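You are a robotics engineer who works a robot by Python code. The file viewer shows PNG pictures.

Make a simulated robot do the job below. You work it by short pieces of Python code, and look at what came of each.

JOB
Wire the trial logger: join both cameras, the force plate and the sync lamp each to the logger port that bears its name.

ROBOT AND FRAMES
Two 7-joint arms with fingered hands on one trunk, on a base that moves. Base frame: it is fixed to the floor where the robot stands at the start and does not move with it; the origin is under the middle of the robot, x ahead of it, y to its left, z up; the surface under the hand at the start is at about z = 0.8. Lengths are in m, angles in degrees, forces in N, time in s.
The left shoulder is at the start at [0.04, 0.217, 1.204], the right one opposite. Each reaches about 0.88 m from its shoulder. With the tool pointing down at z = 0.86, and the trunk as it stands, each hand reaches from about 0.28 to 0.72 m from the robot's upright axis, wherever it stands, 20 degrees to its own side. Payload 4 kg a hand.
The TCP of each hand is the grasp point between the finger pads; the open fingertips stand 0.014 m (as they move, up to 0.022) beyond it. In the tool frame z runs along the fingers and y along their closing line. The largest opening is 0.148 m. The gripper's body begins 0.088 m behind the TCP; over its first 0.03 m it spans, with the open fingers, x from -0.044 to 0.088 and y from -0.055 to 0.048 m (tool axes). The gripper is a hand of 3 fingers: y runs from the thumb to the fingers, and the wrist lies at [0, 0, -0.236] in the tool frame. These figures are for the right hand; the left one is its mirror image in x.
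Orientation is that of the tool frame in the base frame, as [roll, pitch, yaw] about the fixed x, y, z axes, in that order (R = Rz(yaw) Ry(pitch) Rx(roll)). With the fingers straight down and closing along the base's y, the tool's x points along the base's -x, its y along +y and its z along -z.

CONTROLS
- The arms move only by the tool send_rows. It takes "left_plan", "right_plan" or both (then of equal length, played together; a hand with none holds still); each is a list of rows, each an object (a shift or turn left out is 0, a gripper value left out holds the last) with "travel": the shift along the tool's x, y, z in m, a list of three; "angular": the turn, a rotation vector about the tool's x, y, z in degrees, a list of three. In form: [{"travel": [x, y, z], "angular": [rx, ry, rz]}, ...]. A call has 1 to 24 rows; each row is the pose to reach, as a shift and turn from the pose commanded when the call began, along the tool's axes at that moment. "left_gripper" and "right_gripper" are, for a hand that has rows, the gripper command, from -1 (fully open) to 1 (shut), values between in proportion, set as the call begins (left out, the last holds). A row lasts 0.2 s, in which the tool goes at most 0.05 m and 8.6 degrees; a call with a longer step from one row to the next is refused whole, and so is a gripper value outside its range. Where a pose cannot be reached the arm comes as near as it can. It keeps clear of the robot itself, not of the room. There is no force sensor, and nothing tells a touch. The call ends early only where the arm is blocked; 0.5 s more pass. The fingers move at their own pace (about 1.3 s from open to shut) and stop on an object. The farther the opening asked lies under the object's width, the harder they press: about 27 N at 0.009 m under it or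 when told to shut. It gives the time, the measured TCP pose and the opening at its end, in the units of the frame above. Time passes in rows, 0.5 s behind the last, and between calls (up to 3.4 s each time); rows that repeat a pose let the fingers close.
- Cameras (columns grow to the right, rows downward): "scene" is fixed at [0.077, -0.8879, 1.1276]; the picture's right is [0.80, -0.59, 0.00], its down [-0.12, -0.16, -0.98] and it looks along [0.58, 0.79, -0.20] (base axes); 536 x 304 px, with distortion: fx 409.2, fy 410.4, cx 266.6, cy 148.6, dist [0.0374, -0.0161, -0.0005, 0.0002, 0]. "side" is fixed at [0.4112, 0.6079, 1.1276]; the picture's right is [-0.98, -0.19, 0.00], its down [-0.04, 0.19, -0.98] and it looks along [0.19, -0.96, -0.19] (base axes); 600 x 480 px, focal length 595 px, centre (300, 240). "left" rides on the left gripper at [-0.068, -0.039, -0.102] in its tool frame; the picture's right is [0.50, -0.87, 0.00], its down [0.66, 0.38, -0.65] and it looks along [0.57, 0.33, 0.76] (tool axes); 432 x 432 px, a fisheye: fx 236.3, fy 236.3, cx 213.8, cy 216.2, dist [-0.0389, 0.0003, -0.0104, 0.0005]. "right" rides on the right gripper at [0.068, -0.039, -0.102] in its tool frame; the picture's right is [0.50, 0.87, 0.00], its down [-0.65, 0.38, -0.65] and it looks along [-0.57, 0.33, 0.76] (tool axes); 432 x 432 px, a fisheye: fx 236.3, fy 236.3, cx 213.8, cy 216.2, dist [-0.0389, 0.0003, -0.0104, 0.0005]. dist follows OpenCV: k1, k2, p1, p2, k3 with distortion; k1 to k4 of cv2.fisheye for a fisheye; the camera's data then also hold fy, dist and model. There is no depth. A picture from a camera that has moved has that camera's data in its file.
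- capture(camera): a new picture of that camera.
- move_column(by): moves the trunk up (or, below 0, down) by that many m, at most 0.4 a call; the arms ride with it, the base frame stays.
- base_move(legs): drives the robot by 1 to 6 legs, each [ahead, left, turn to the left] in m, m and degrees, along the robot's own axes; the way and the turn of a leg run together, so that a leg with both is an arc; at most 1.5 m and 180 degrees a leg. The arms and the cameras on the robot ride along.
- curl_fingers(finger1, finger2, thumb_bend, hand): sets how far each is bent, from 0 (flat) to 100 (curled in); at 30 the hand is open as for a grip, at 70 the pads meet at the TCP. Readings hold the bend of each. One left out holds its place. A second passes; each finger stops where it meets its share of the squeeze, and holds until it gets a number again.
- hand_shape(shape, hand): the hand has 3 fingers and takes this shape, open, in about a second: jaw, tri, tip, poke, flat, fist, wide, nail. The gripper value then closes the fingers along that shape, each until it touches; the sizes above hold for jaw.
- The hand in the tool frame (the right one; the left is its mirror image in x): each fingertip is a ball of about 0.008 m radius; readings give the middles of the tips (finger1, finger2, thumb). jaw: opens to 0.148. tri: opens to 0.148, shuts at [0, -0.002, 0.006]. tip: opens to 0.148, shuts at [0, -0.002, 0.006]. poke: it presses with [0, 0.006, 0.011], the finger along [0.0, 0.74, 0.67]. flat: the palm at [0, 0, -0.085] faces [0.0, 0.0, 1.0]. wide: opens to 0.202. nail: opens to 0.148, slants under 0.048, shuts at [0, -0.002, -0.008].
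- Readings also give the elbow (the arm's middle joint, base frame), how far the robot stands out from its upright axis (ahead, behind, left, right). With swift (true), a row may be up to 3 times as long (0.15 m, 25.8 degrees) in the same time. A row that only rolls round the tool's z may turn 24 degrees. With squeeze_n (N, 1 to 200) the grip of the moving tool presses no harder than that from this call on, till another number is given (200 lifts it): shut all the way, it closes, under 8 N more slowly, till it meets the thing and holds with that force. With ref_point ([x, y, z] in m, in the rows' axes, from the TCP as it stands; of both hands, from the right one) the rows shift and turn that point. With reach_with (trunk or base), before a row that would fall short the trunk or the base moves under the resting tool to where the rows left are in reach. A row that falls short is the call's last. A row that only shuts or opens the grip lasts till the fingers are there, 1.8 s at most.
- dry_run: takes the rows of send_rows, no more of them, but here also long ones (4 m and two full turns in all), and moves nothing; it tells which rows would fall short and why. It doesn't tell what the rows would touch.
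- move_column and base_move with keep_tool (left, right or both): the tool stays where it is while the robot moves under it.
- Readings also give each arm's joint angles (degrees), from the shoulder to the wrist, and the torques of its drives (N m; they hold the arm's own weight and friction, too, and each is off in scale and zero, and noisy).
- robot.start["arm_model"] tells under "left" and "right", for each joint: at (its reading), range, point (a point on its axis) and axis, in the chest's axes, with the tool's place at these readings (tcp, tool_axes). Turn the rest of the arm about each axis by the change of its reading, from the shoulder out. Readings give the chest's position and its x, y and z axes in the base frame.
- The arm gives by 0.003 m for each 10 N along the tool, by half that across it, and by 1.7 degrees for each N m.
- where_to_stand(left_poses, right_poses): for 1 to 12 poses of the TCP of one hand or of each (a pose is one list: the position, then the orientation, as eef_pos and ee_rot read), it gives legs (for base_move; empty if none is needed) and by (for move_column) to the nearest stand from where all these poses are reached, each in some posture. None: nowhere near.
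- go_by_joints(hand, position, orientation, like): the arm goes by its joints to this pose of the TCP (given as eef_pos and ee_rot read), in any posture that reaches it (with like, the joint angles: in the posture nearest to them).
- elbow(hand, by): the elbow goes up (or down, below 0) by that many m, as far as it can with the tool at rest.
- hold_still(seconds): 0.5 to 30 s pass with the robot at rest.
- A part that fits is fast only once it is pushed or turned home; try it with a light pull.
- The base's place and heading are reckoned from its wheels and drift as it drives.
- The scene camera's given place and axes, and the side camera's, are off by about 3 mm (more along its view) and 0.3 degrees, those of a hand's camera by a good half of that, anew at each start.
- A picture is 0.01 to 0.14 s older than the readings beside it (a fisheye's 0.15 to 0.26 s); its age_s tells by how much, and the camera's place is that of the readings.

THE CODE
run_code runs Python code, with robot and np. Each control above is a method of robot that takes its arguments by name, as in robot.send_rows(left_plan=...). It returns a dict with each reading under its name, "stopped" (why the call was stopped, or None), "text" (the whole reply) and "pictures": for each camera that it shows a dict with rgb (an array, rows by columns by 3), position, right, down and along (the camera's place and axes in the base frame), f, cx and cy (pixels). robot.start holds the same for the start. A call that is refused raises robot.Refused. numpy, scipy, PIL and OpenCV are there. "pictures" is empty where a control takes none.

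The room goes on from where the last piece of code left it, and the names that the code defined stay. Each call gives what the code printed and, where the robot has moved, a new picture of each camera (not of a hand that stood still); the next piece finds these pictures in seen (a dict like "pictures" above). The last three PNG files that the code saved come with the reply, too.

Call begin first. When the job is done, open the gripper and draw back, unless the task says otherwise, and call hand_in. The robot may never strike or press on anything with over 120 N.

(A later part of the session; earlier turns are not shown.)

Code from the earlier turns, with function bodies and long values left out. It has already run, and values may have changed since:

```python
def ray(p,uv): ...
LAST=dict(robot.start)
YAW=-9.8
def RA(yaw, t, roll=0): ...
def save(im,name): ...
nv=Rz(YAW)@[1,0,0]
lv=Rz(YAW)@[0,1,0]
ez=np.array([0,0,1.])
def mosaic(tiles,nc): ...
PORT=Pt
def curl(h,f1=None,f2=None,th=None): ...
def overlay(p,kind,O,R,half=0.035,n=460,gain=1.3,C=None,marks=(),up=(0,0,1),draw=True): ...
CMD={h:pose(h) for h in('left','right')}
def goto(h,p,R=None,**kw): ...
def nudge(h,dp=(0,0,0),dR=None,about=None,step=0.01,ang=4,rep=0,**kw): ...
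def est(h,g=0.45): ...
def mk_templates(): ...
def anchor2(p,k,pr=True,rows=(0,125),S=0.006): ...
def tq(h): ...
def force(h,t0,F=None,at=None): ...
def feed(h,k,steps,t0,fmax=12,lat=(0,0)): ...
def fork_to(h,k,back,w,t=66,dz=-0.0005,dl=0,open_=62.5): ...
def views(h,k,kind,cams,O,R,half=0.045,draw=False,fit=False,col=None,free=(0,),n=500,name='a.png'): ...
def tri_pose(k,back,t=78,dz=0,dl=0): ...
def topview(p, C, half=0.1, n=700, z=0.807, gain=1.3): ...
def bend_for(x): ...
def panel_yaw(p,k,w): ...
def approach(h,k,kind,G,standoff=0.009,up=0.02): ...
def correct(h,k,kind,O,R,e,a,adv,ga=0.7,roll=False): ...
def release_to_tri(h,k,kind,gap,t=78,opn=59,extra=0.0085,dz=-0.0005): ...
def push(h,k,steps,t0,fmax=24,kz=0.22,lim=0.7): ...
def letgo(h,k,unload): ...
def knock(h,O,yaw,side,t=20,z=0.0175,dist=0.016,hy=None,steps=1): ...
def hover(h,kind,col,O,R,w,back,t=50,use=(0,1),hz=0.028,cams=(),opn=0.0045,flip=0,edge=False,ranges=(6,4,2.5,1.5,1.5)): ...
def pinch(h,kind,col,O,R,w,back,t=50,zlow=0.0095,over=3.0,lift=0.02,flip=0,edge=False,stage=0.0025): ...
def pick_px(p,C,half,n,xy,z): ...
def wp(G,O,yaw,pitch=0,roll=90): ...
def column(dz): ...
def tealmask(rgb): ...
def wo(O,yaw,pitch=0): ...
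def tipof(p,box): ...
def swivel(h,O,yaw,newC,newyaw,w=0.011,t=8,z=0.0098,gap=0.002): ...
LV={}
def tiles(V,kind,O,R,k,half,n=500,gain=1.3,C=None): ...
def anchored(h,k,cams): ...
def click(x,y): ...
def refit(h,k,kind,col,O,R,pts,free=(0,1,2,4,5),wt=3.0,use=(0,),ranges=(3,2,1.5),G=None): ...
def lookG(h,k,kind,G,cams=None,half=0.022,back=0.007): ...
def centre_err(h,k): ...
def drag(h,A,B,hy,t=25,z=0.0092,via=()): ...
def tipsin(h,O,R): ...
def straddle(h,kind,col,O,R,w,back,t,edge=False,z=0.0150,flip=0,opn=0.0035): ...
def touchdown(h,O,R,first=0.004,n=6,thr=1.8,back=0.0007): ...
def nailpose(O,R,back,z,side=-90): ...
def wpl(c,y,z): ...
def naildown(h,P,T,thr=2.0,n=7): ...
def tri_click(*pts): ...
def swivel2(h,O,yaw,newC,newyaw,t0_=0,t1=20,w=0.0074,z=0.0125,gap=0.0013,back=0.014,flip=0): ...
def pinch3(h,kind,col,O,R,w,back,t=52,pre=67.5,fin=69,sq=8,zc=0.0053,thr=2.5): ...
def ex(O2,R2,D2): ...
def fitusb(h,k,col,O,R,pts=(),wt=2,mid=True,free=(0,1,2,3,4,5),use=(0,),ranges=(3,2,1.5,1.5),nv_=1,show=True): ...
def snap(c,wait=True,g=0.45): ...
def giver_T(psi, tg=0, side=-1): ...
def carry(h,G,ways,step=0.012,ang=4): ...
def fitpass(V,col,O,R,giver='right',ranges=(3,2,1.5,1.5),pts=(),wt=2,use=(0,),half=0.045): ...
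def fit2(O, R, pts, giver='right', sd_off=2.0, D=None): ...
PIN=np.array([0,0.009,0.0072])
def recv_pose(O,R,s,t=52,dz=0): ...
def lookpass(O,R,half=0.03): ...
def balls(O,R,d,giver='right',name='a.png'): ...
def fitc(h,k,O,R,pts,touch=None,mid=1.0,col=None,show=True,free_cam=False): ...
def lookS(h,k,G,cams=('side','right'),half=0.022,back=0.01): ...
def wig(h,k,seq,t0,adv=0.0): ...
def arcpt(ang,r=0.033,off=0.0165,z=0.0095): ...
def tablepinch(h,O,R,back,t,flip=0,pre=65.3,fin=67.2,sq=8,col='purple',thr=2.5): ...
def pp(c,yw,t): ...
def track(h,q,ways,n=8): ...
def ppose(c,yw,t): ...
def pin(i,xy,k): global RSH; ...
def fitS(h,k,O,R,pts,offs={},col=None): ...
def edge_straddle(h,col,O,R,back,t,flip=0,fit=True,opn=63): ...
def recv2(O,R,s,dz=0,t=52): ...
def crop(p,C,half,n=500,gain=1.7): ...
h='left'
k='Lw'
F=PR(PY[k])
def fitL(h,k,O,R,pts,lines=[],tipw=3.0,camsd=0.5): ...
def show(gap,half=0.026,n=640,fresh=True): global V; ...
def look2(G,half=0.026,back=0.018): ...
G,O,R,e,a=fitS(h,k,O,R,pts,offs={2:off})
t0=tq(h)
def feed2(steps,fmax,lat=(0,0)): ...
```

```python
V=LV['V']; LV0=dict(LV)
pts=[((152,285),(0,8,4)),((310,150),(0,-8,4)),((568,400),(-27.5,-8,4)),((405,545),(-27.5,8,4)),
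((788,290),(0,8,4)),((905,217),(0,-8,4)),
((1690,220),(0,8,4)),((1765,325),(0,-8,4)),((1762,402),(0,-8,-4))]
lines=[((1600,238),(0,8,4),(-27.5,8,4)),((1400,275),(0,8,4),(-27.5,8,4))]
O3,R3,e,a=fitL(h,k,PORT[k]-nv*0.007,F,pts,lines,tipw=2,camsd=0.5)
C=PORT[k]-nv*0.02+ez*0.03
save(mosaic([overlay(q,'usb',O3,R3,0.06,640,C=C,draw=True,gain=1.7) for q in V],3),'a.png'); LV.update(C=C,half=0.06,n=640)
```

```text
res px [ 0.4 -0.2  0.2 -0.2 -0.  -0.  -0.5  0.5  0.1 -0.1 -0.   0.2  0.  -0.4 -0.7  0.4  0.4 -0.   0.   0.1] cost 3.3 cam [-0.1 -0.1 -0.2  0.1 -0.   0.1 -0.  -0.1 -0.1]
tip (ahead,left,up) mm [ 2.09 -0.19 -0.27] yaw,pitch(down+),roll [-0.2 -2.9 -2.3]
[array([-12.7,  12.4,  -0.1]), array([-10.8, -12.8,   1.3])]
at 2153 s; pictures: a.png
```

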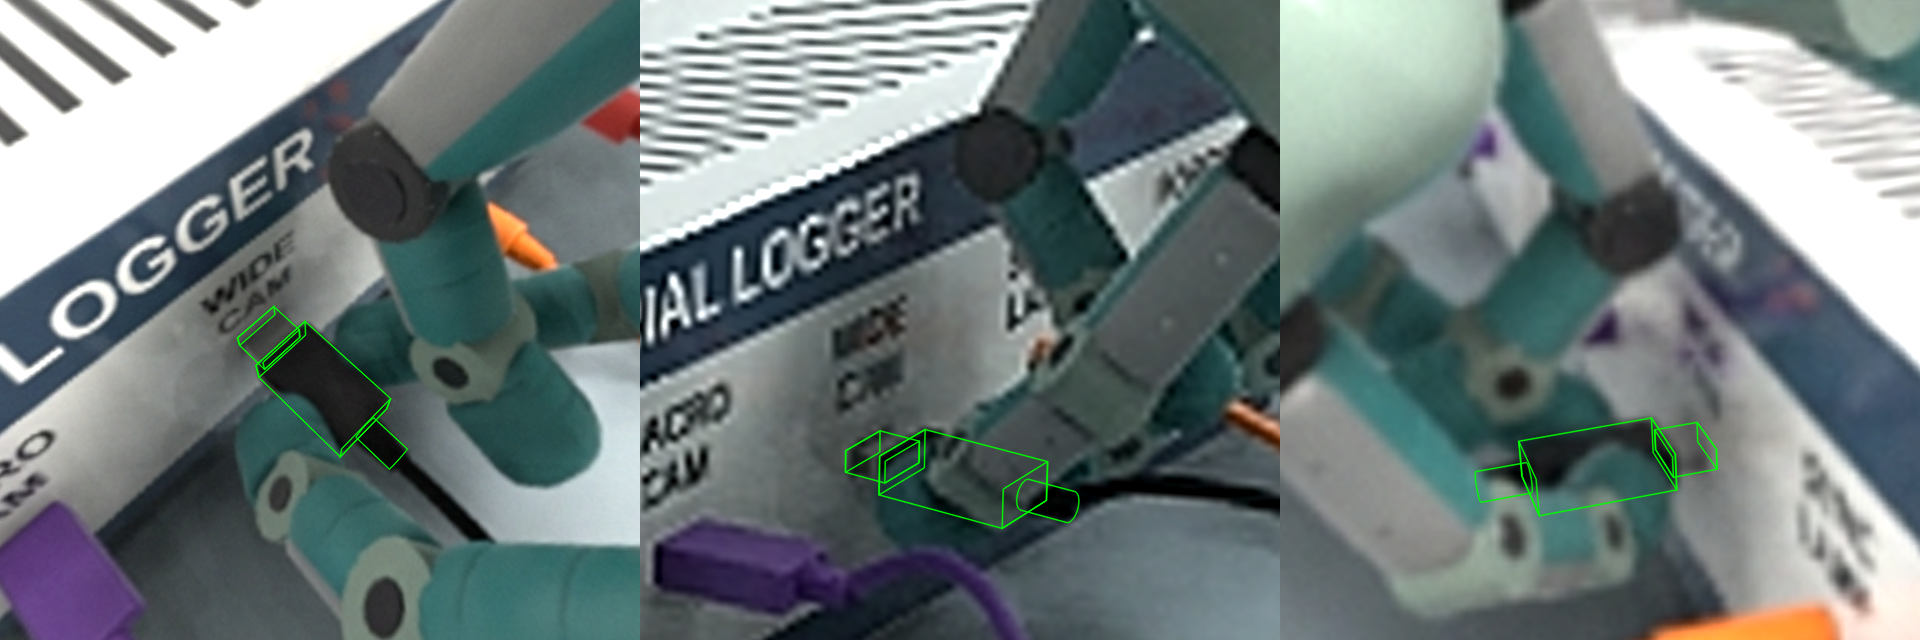

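```python
def tri2(cl):
    A=np.zeros((3,3));b=np.zeros(3)
    for xy in cl:
        i,u=click(*xy); q=LV['V'][i]; d=ray(q,u); d=d[1] if isinstance(d,tuple) else d; d=np.ravel(d)/np.linalg.norm(d); M=np.eye(3)-np.outer(d,d); A+=M; b+=M@q['position']
    return np.linalg.solve(A,b)
for cl in ([(372,188),(995,155)],[(385,183),(1635,228)],[(385,183),(1003,153),(1635,228)]):
    X=tri2(cl); print(np.round(F.T@(X-PORT[k])*1000,1))
```

```text
[-22.2  -8.8  60.3]
[-18.6 -16.   53.9]
[-19.  -16.7  55.7]
at 2153 s; pictures: none, as the robot has not moved
```

```python
wig(h,k,[(1,1.3),(0,1.5),(1,1.3)],t0,adv=0.0)
show(6.5,half=0.024)
```

```text
y 1.3 F [-5.8  0.5  0. ] read-cmd [-2.4 -0.8 -0.2] [61.0, 69.0, 100.0]
x 1.5 F [-6.8 -0.7  0.5] read-cmd [-0.8 -0.1  0.4] [61.0, 69.0, 100.0]
y 1.3 F [-8.2  0.6  0.7] read-cmd [-1.  -1.8 -0.3] [61.0, 69.0, 100.0]
left anchor shift mm [-1.1 -1.1 -0. ] ncc 0.82
[61.0, 69.0, 100.0] [-7.8  0.4  0.4]
at 2156 s; pictures: scene, side, a.png
```

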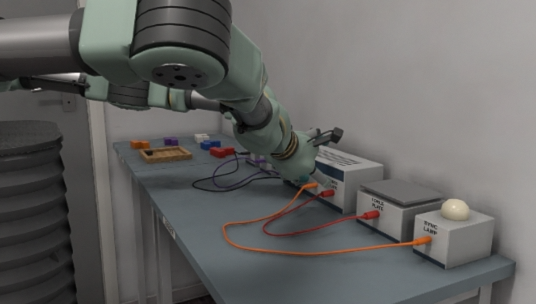

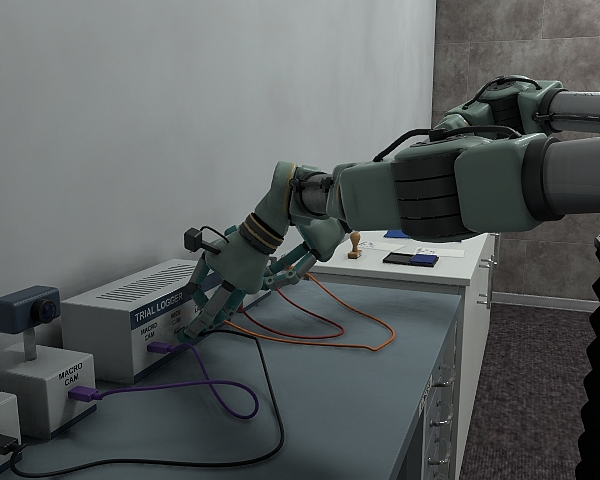

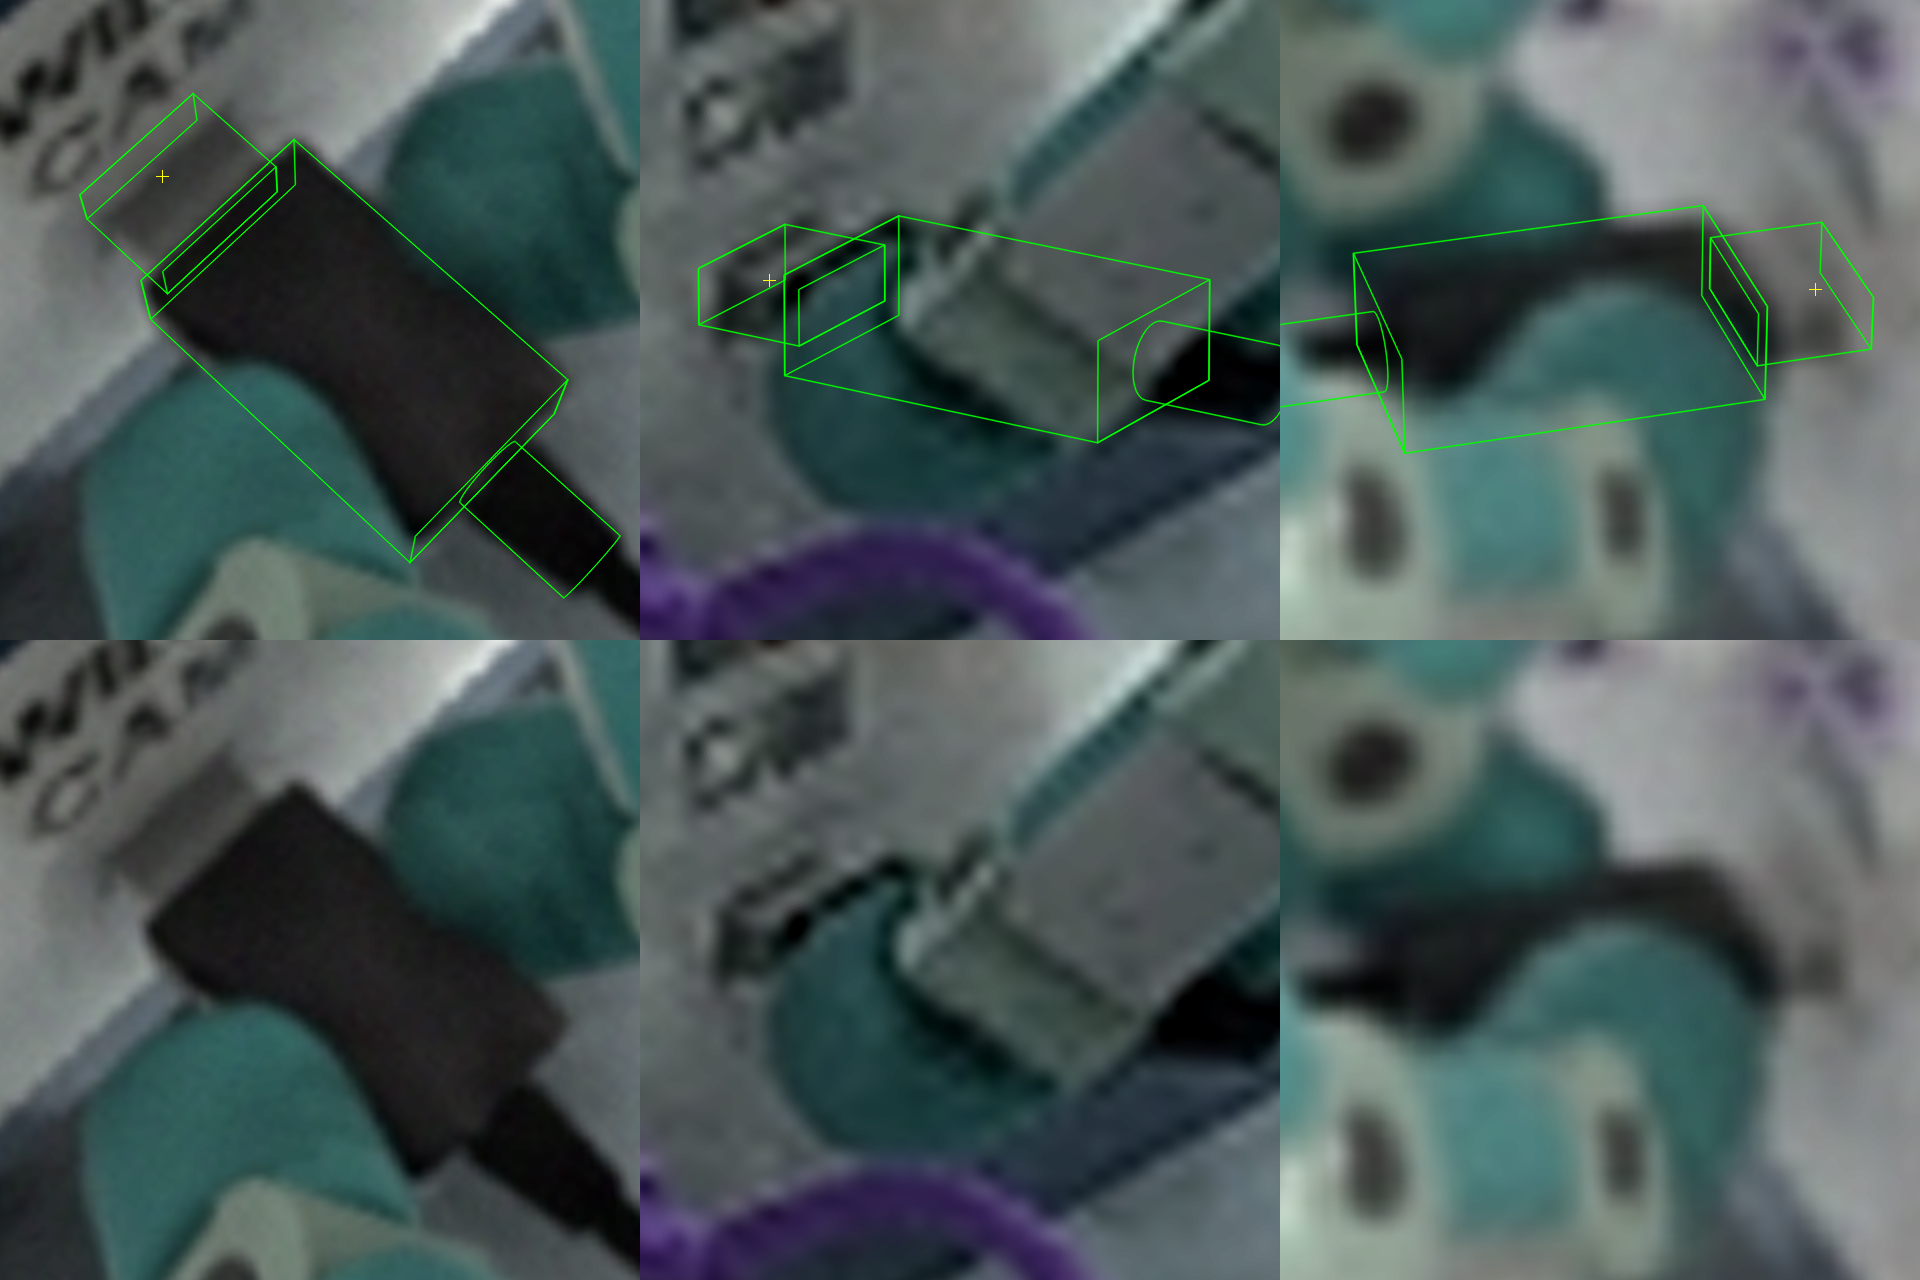

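```python
feed2([0.8,0.8,0.8],11,lat=(0.0,0.0))
show(5.5,half=0.024)
```

```text
fed 0.8 F [-8.   0.2  0.6] read-cmd [-1.6 -1.9 -0.3] [61.0, 69.0, 100.0]
fed 0.8 F [-9.5  0.5  0.9] read-cmd [-0.3 -1.   0.6] [60.0, 69.0, 100.0]
left anchor shift mm [-1.8 -1.2 -0.3] ncc 0.80
[60.0, 69.0, 100.0] [-9.1  0.3  0.9]
at 2158 s; pictures: scene, side, a.png
```

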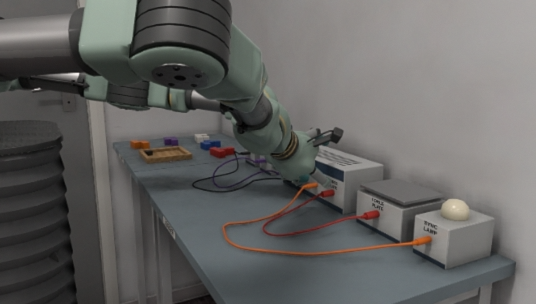

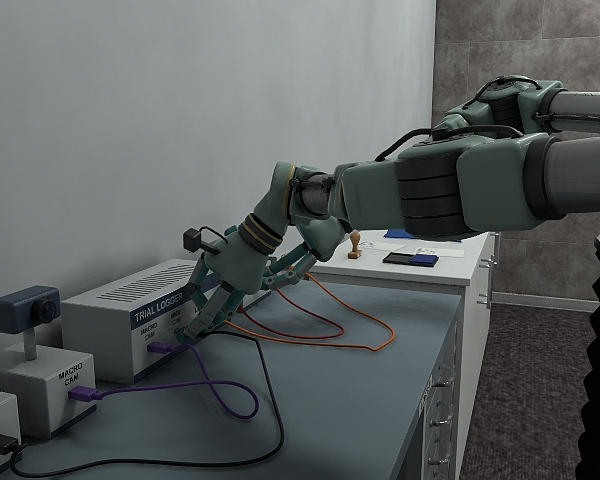

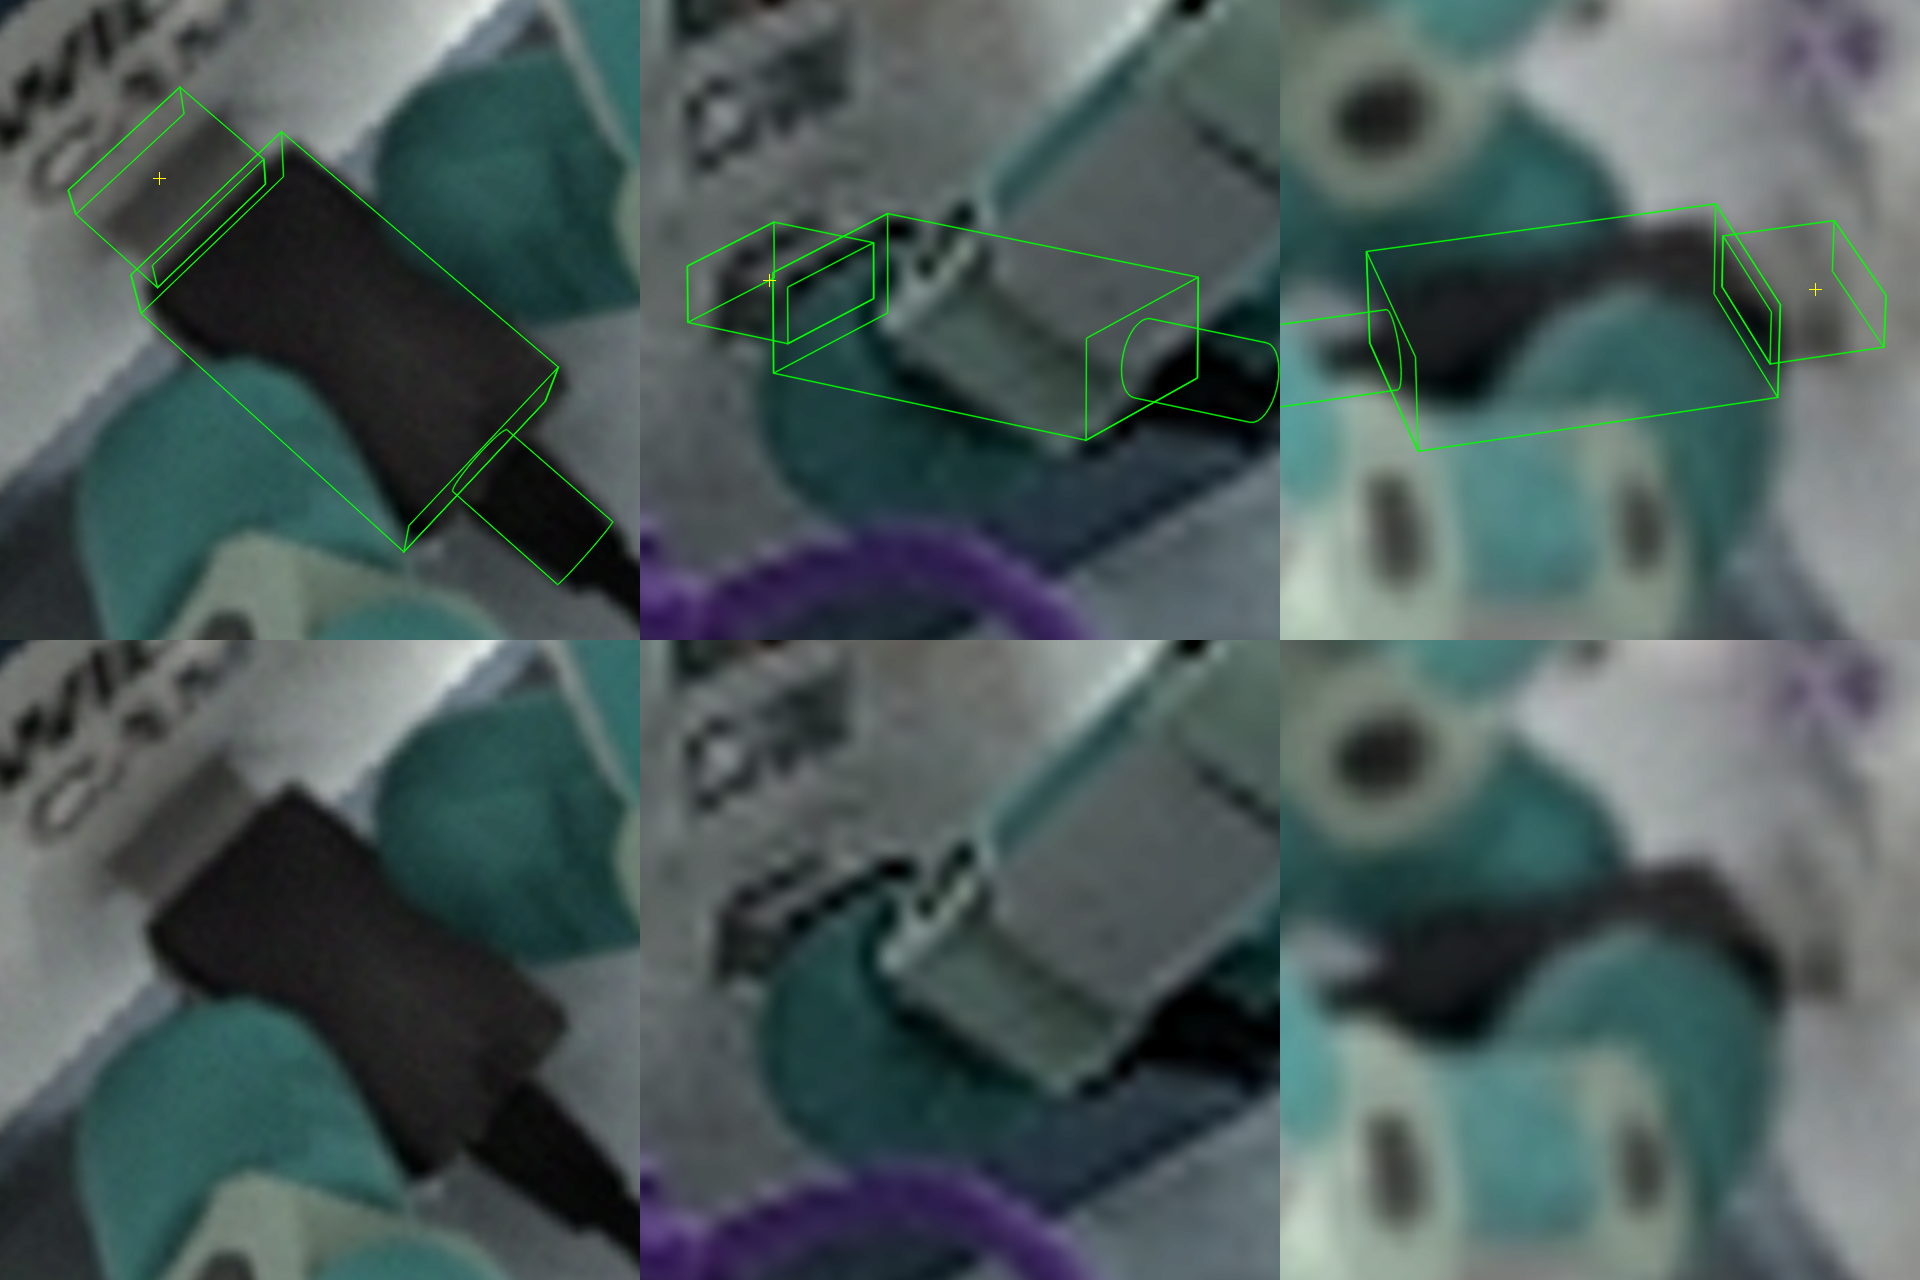

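```python
pts=[((146,289),(0,8,4)),((292,142),(0,-8,4)),((570,382),(-27.5,-8,4)),((422,538),(-27.5,8,4)),
((897,216),(0,-8,4)),
((1705,222),(0,8,4)),((1786,325),(0,-8,4))]
lines=[((1640,234),(0,8,4),(-27.5,8,4)),((1410,275),(0,8,4),(-27.5,8,4)),((820,256),(0,8,4),(0,-8,4))]
O3,R3,e,a=fitL(h,k,PORT[k]-nv*0.006,F,pts,lines,tipw=2,camsd=0.5)
print(LAST['left_joint angles'])
```

```text
res px [ 0.3 -0.1 -0.1  0.1  0.2 -0.1 -0.2  0.2 -0.   0.1 -0.2 -0.2 -0.3  0.7  0.1 -0.1  0.2] cost 2.5 cam [-0.3  0.1 -0.1  0.1 -0.   0.2  0.1 -0.3 -0.3]
tip (ahead,left,up) mm [ 2.86 -0.17 -0.19] yaw,pitch(down+),roll [ 0.6 -3.  -0.1]
[array([-11.2,  12.6,   0.7]), array([-12.2, -14.1,   2.6])]
[80.2, -18.9, -86.9, 26.3, 65.8, -80.5, -102.8]
at 2158 s; pictures: none, as the robot has not moved
```

```python
feed(h,k,[0.0,0.2],t0,12,lat=(0.1,0.55))
show(5.5,half=0.024)
```

```text
fed 0.0 F [-7.4 -0.4  1. ] read-cmd [-0.3 -0.9  0.1] [60.0, 69.0, 100.0]
fed 0.2 F [-8.4  0.2  0.2] read-cmd [-0.3 -0.6 -1. ] [60.0, 69.0, 100.0]
left anchor shift mm [-1.7 -1.4 -0.1] ncc 0.79
[60.0, 69.0, 100.0] [-8.1 -0.1  0.2]
at 2159 s; pictures: scene, side, a.png
```

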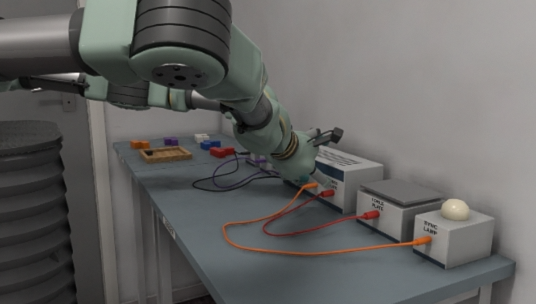

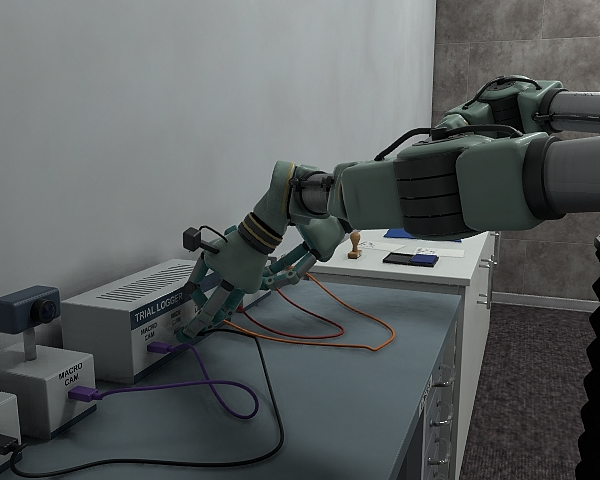

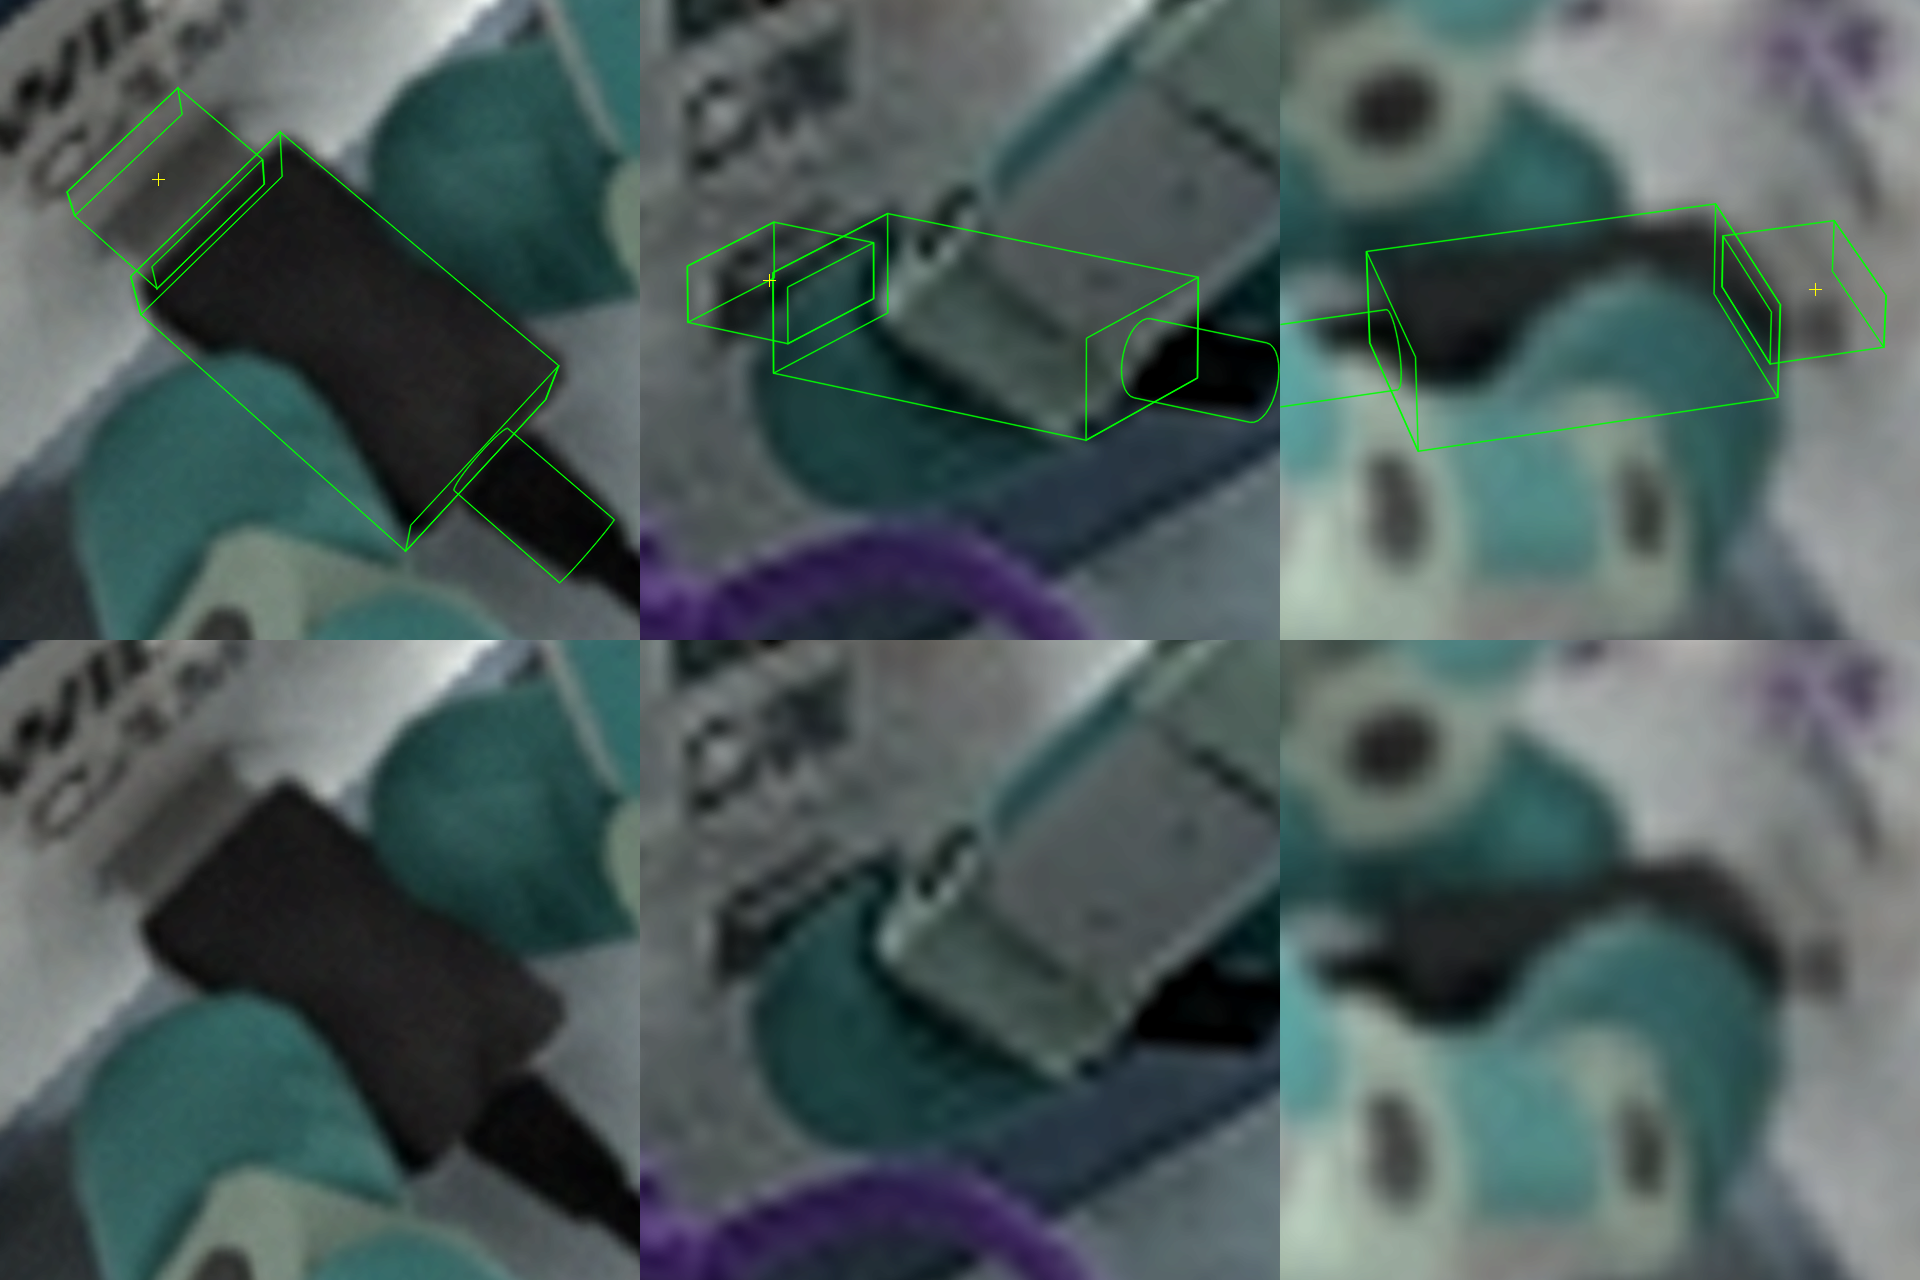

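```python
for s in (1.5,1.0,1.0,0.8,0.8):
    feed(h,k,[-s],t0,99); f=force(h,t0,F)
    if f[0]>-2.2: break
show(5.9,half=0.024)
```

```text
fed -1.5 F [-5.5 -0.2 -0.2] read-cmd [ 0.2 -1.7 -0.3] [61.0, 69.0, 100.0]
fed -1.0 F [-4.6 -0.3 -0.4] read-cmd [ 1.2 -1.8 -0.3] [61.0, 69.0, 100.0]
fed -1.0 F [-3.4 -0.4  0.2] read-cmd [ 0.8 -1.  -0.5] [61.0, 70.0, 100.0]
fed -0.8 F [-1.8  0.4 -1.4] read-cmd [ 1.1 -1.  -0. ] [61.0, 69.0, 100.0]
left anchor shift mm [-0.5 -1.1  0.2] ncc 0.78
[61.0, 69.0, 100.0] [-1.9  0.7 -1.5]
at 2162 s; pictures: scene, side, a.png
```

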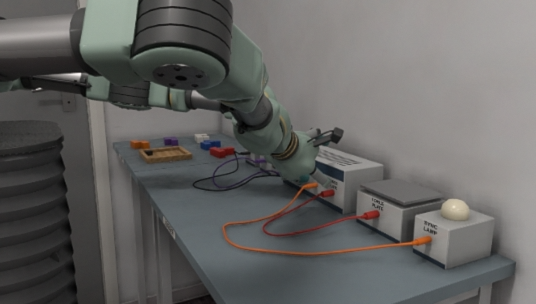

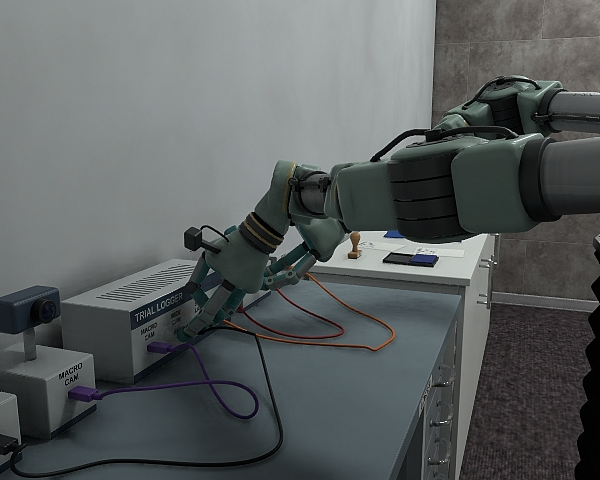

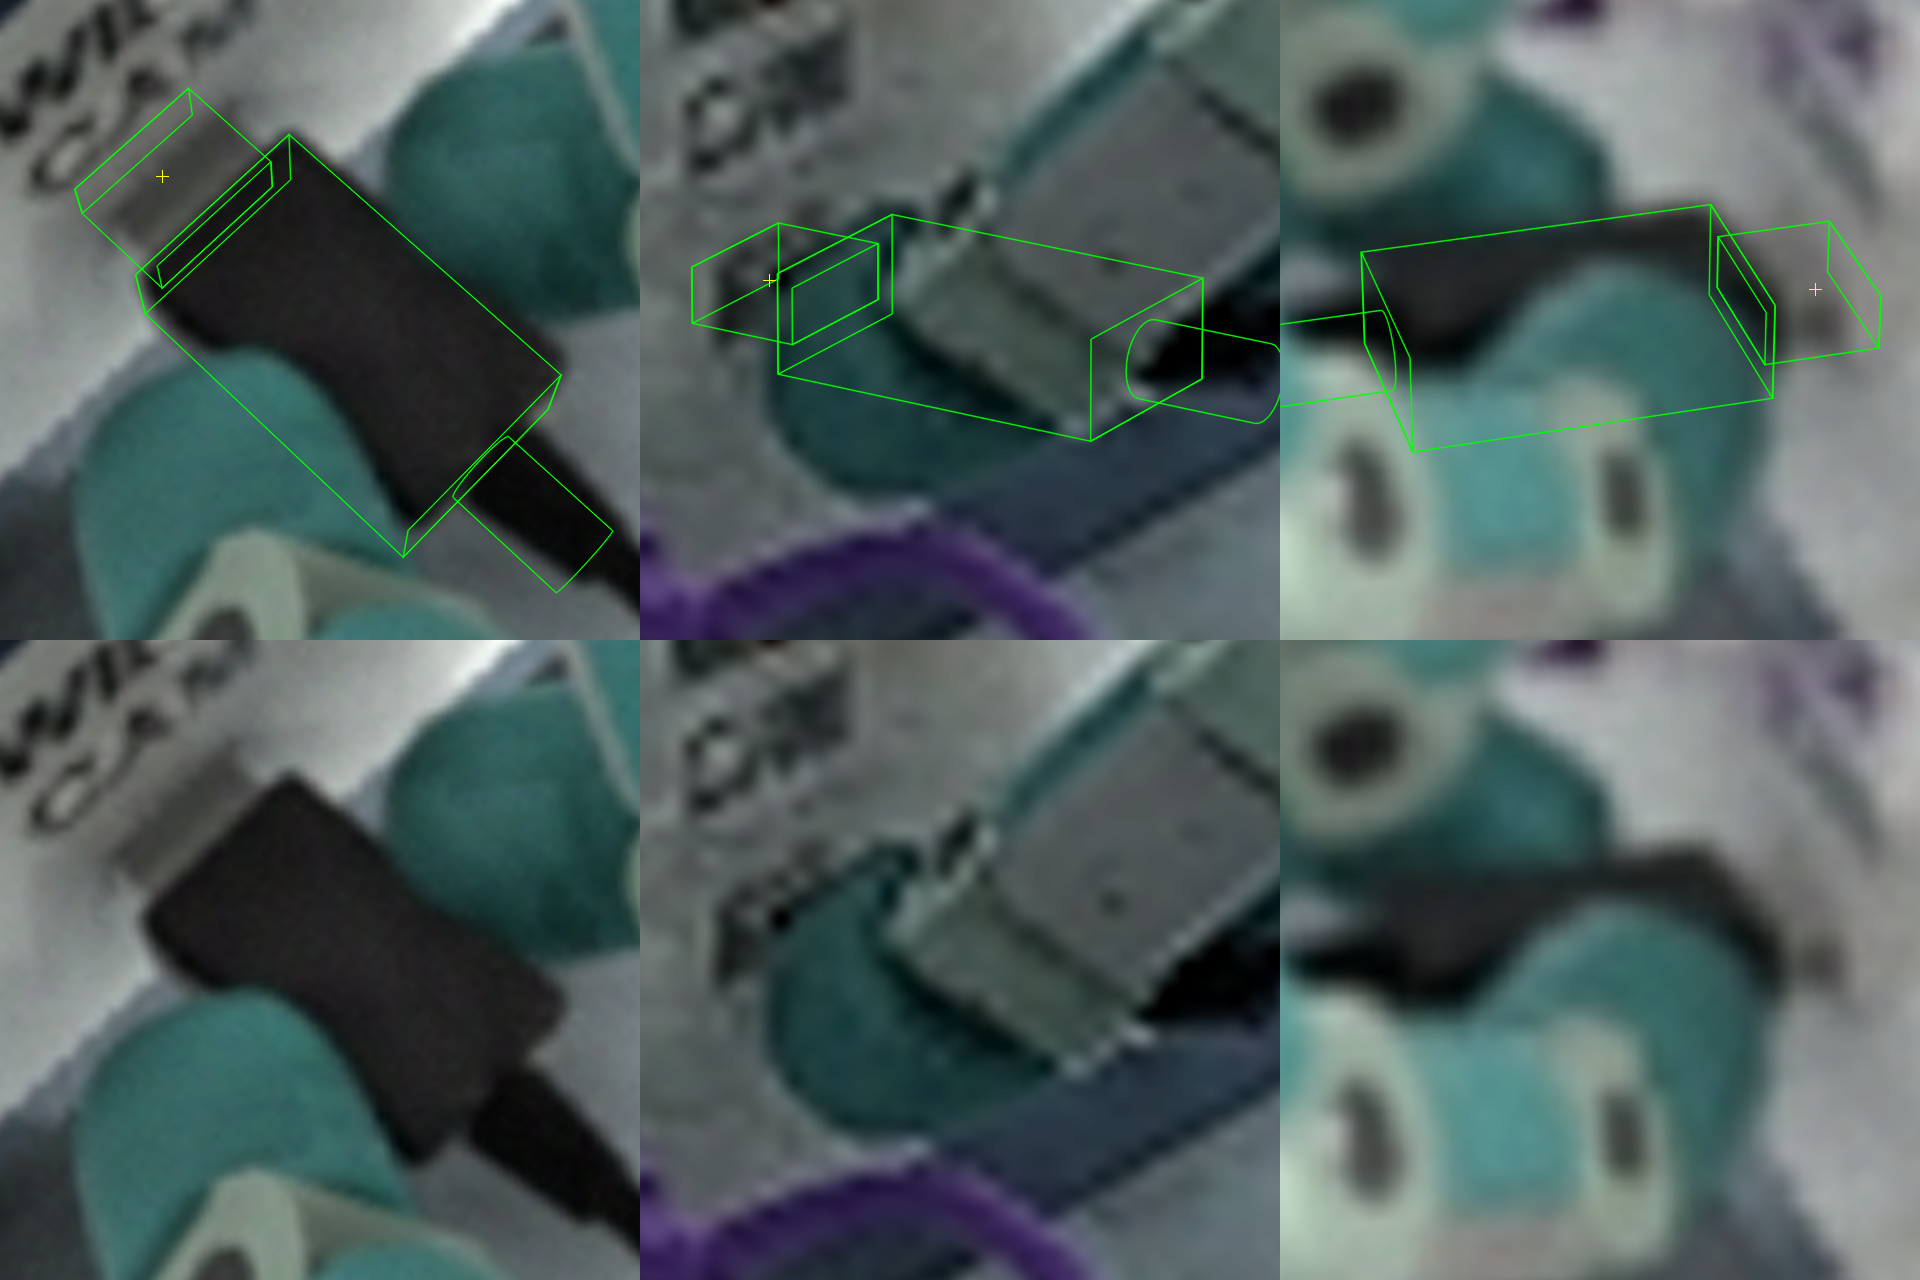

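```python
feed(h,k,[0.0],t0,99,lat=(0.2,-1.2))
curl(h,59.3,66.5); curl(h,56,63)
show(5.9,half=0.03)
```

```text
fed 0.0 F [-3.3  0.2  1.3] read-cmd [ 1.7 -0.7 -0. ] [61.0, 70.0, 100.0]
bend [59.0, 66.0, 100.0] tips [[-0.024, 0.0135, 0.0057], [0.0131, 0.0081, 0.0059], [0.0003, 0.0291, -0.0378]] w 0.038
bend [56.0, 63.0, 100.0] tips [[-0.0287, 0.0172, 0.0057], [0.0176, 0.0111, 0.0054], [0.0003, 0.0291, -0.0378]] w 0.0397
left anchor shift mm [-0.9 -0.4 -0.2] ncc 0.84
[56.0, 63.0, 100.0] [-0.   0.3  0.4]
at 2166 s; pictures: scene, side, a.png
```

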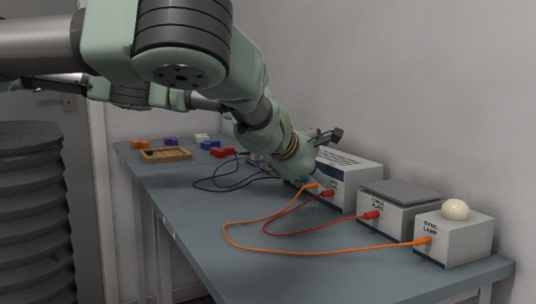

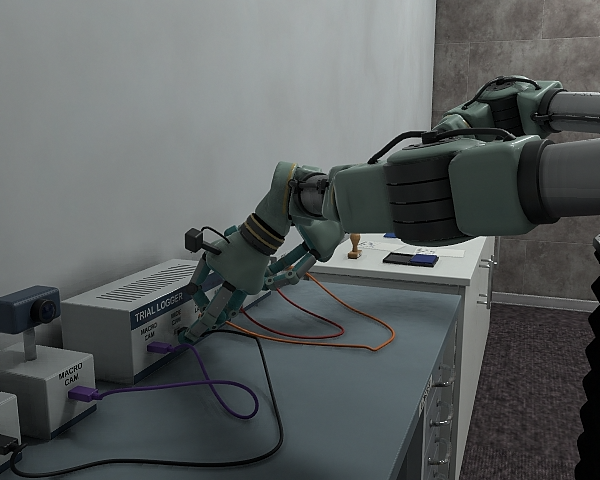

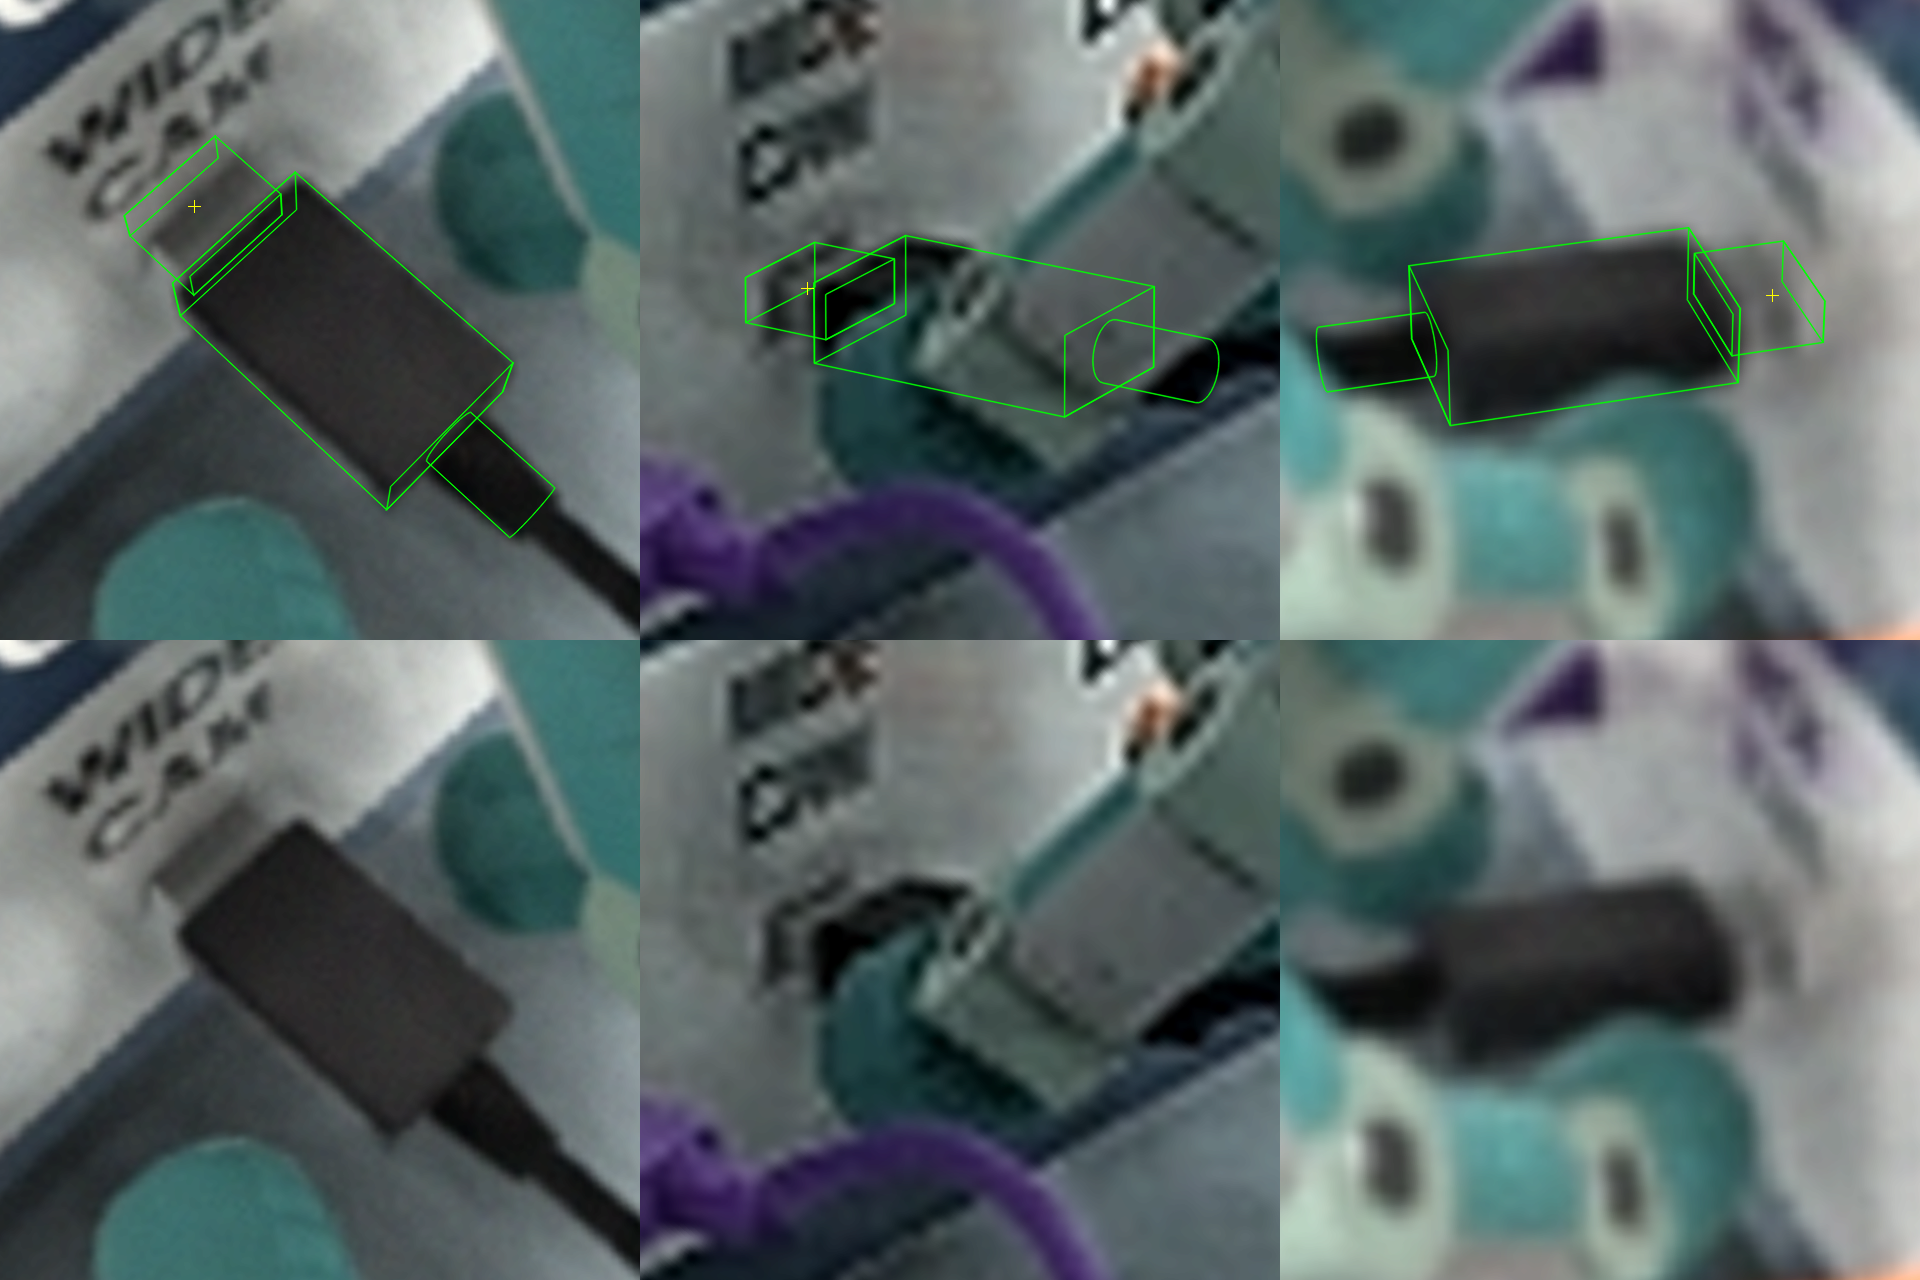

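```python
sh=LV['V'][0]['tcp'][0]-est(h,0.3)[0]; print('shift',sh*1000)
Op=PORT[k]-nv*0.0059
nudge(h,lv*0.0025-nv*0.003,step=0.003); curl(h,56,59.5); curl(h,59,59.5)
T=RA(YAW,52); P=Op+F@np.array([-0.022,0,-0.001])-T@PIN-sh
print(P,CMD[h][0])
goto(h,P,T,step=0.004,ang=3)
curl(h,62,62)
show(5.9,half=0.034)
Pt,Tt=LV['V'][0]['tcp']; print([np.round((Pt+Tt@np.array(t)-Op)@F*1000,1) for t in LAST[h+'_fingertips']],LAST['left_joint angles'])
```

```text
shift [-0.8721 -0.3704 -0.2143]
left cmd [ 0.7153 -0.1468  0.8519] read-cmd [ 0.6 -1.6 -0.3] [ 0.2 -0.   0.2]
bend [56.0, 59.0, 100.0] tips [[-0.0287, 0.0172, 0.0057], [0.0242, 0.0135, 0.0072], [0.0003, 0.0291, -0.0378]] w 0.0396
bend [59.0, 59.0, 100.0] tips [[-0.0246, 0.0139, 0.0057], [0.0242, 0.0135, 0.0072], [0.0003, 0.0291, -0.0378]] w 0.0376
[ 0.7062 -0.1405  0.8509] [ 0.7153 -0.1468  0.8519]
left cmd [ 0.7061 -0.1404  0.851 ] read-cmd [-0.5  0.6  0.8] [0.1 0.1 0.5]
bend [62.0, 62.0, 100.0] tips [[-0.0202, 0.0107, 0.006], [0.02, 0.0109, 0.0063], [0.0003, 0.0291, -0.0378]] w 0.0368
left anchor shift mm [-1.4 -0.7 -0.5] ncc 0.92
[62.0, 62.0, 100.0] [-0.3  0.1 -0.3]
[array([-24.8,  19.9,  -1.5]), array([-24.5, -20.3,  -1.9]), array([-70.5,  -0.7,  11. ])] [76.8, 1.8, -91.9, 68.9, 49.0, -78.6, -77.9]
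at 2173 s; pictures: scene, left, side, a.png
```

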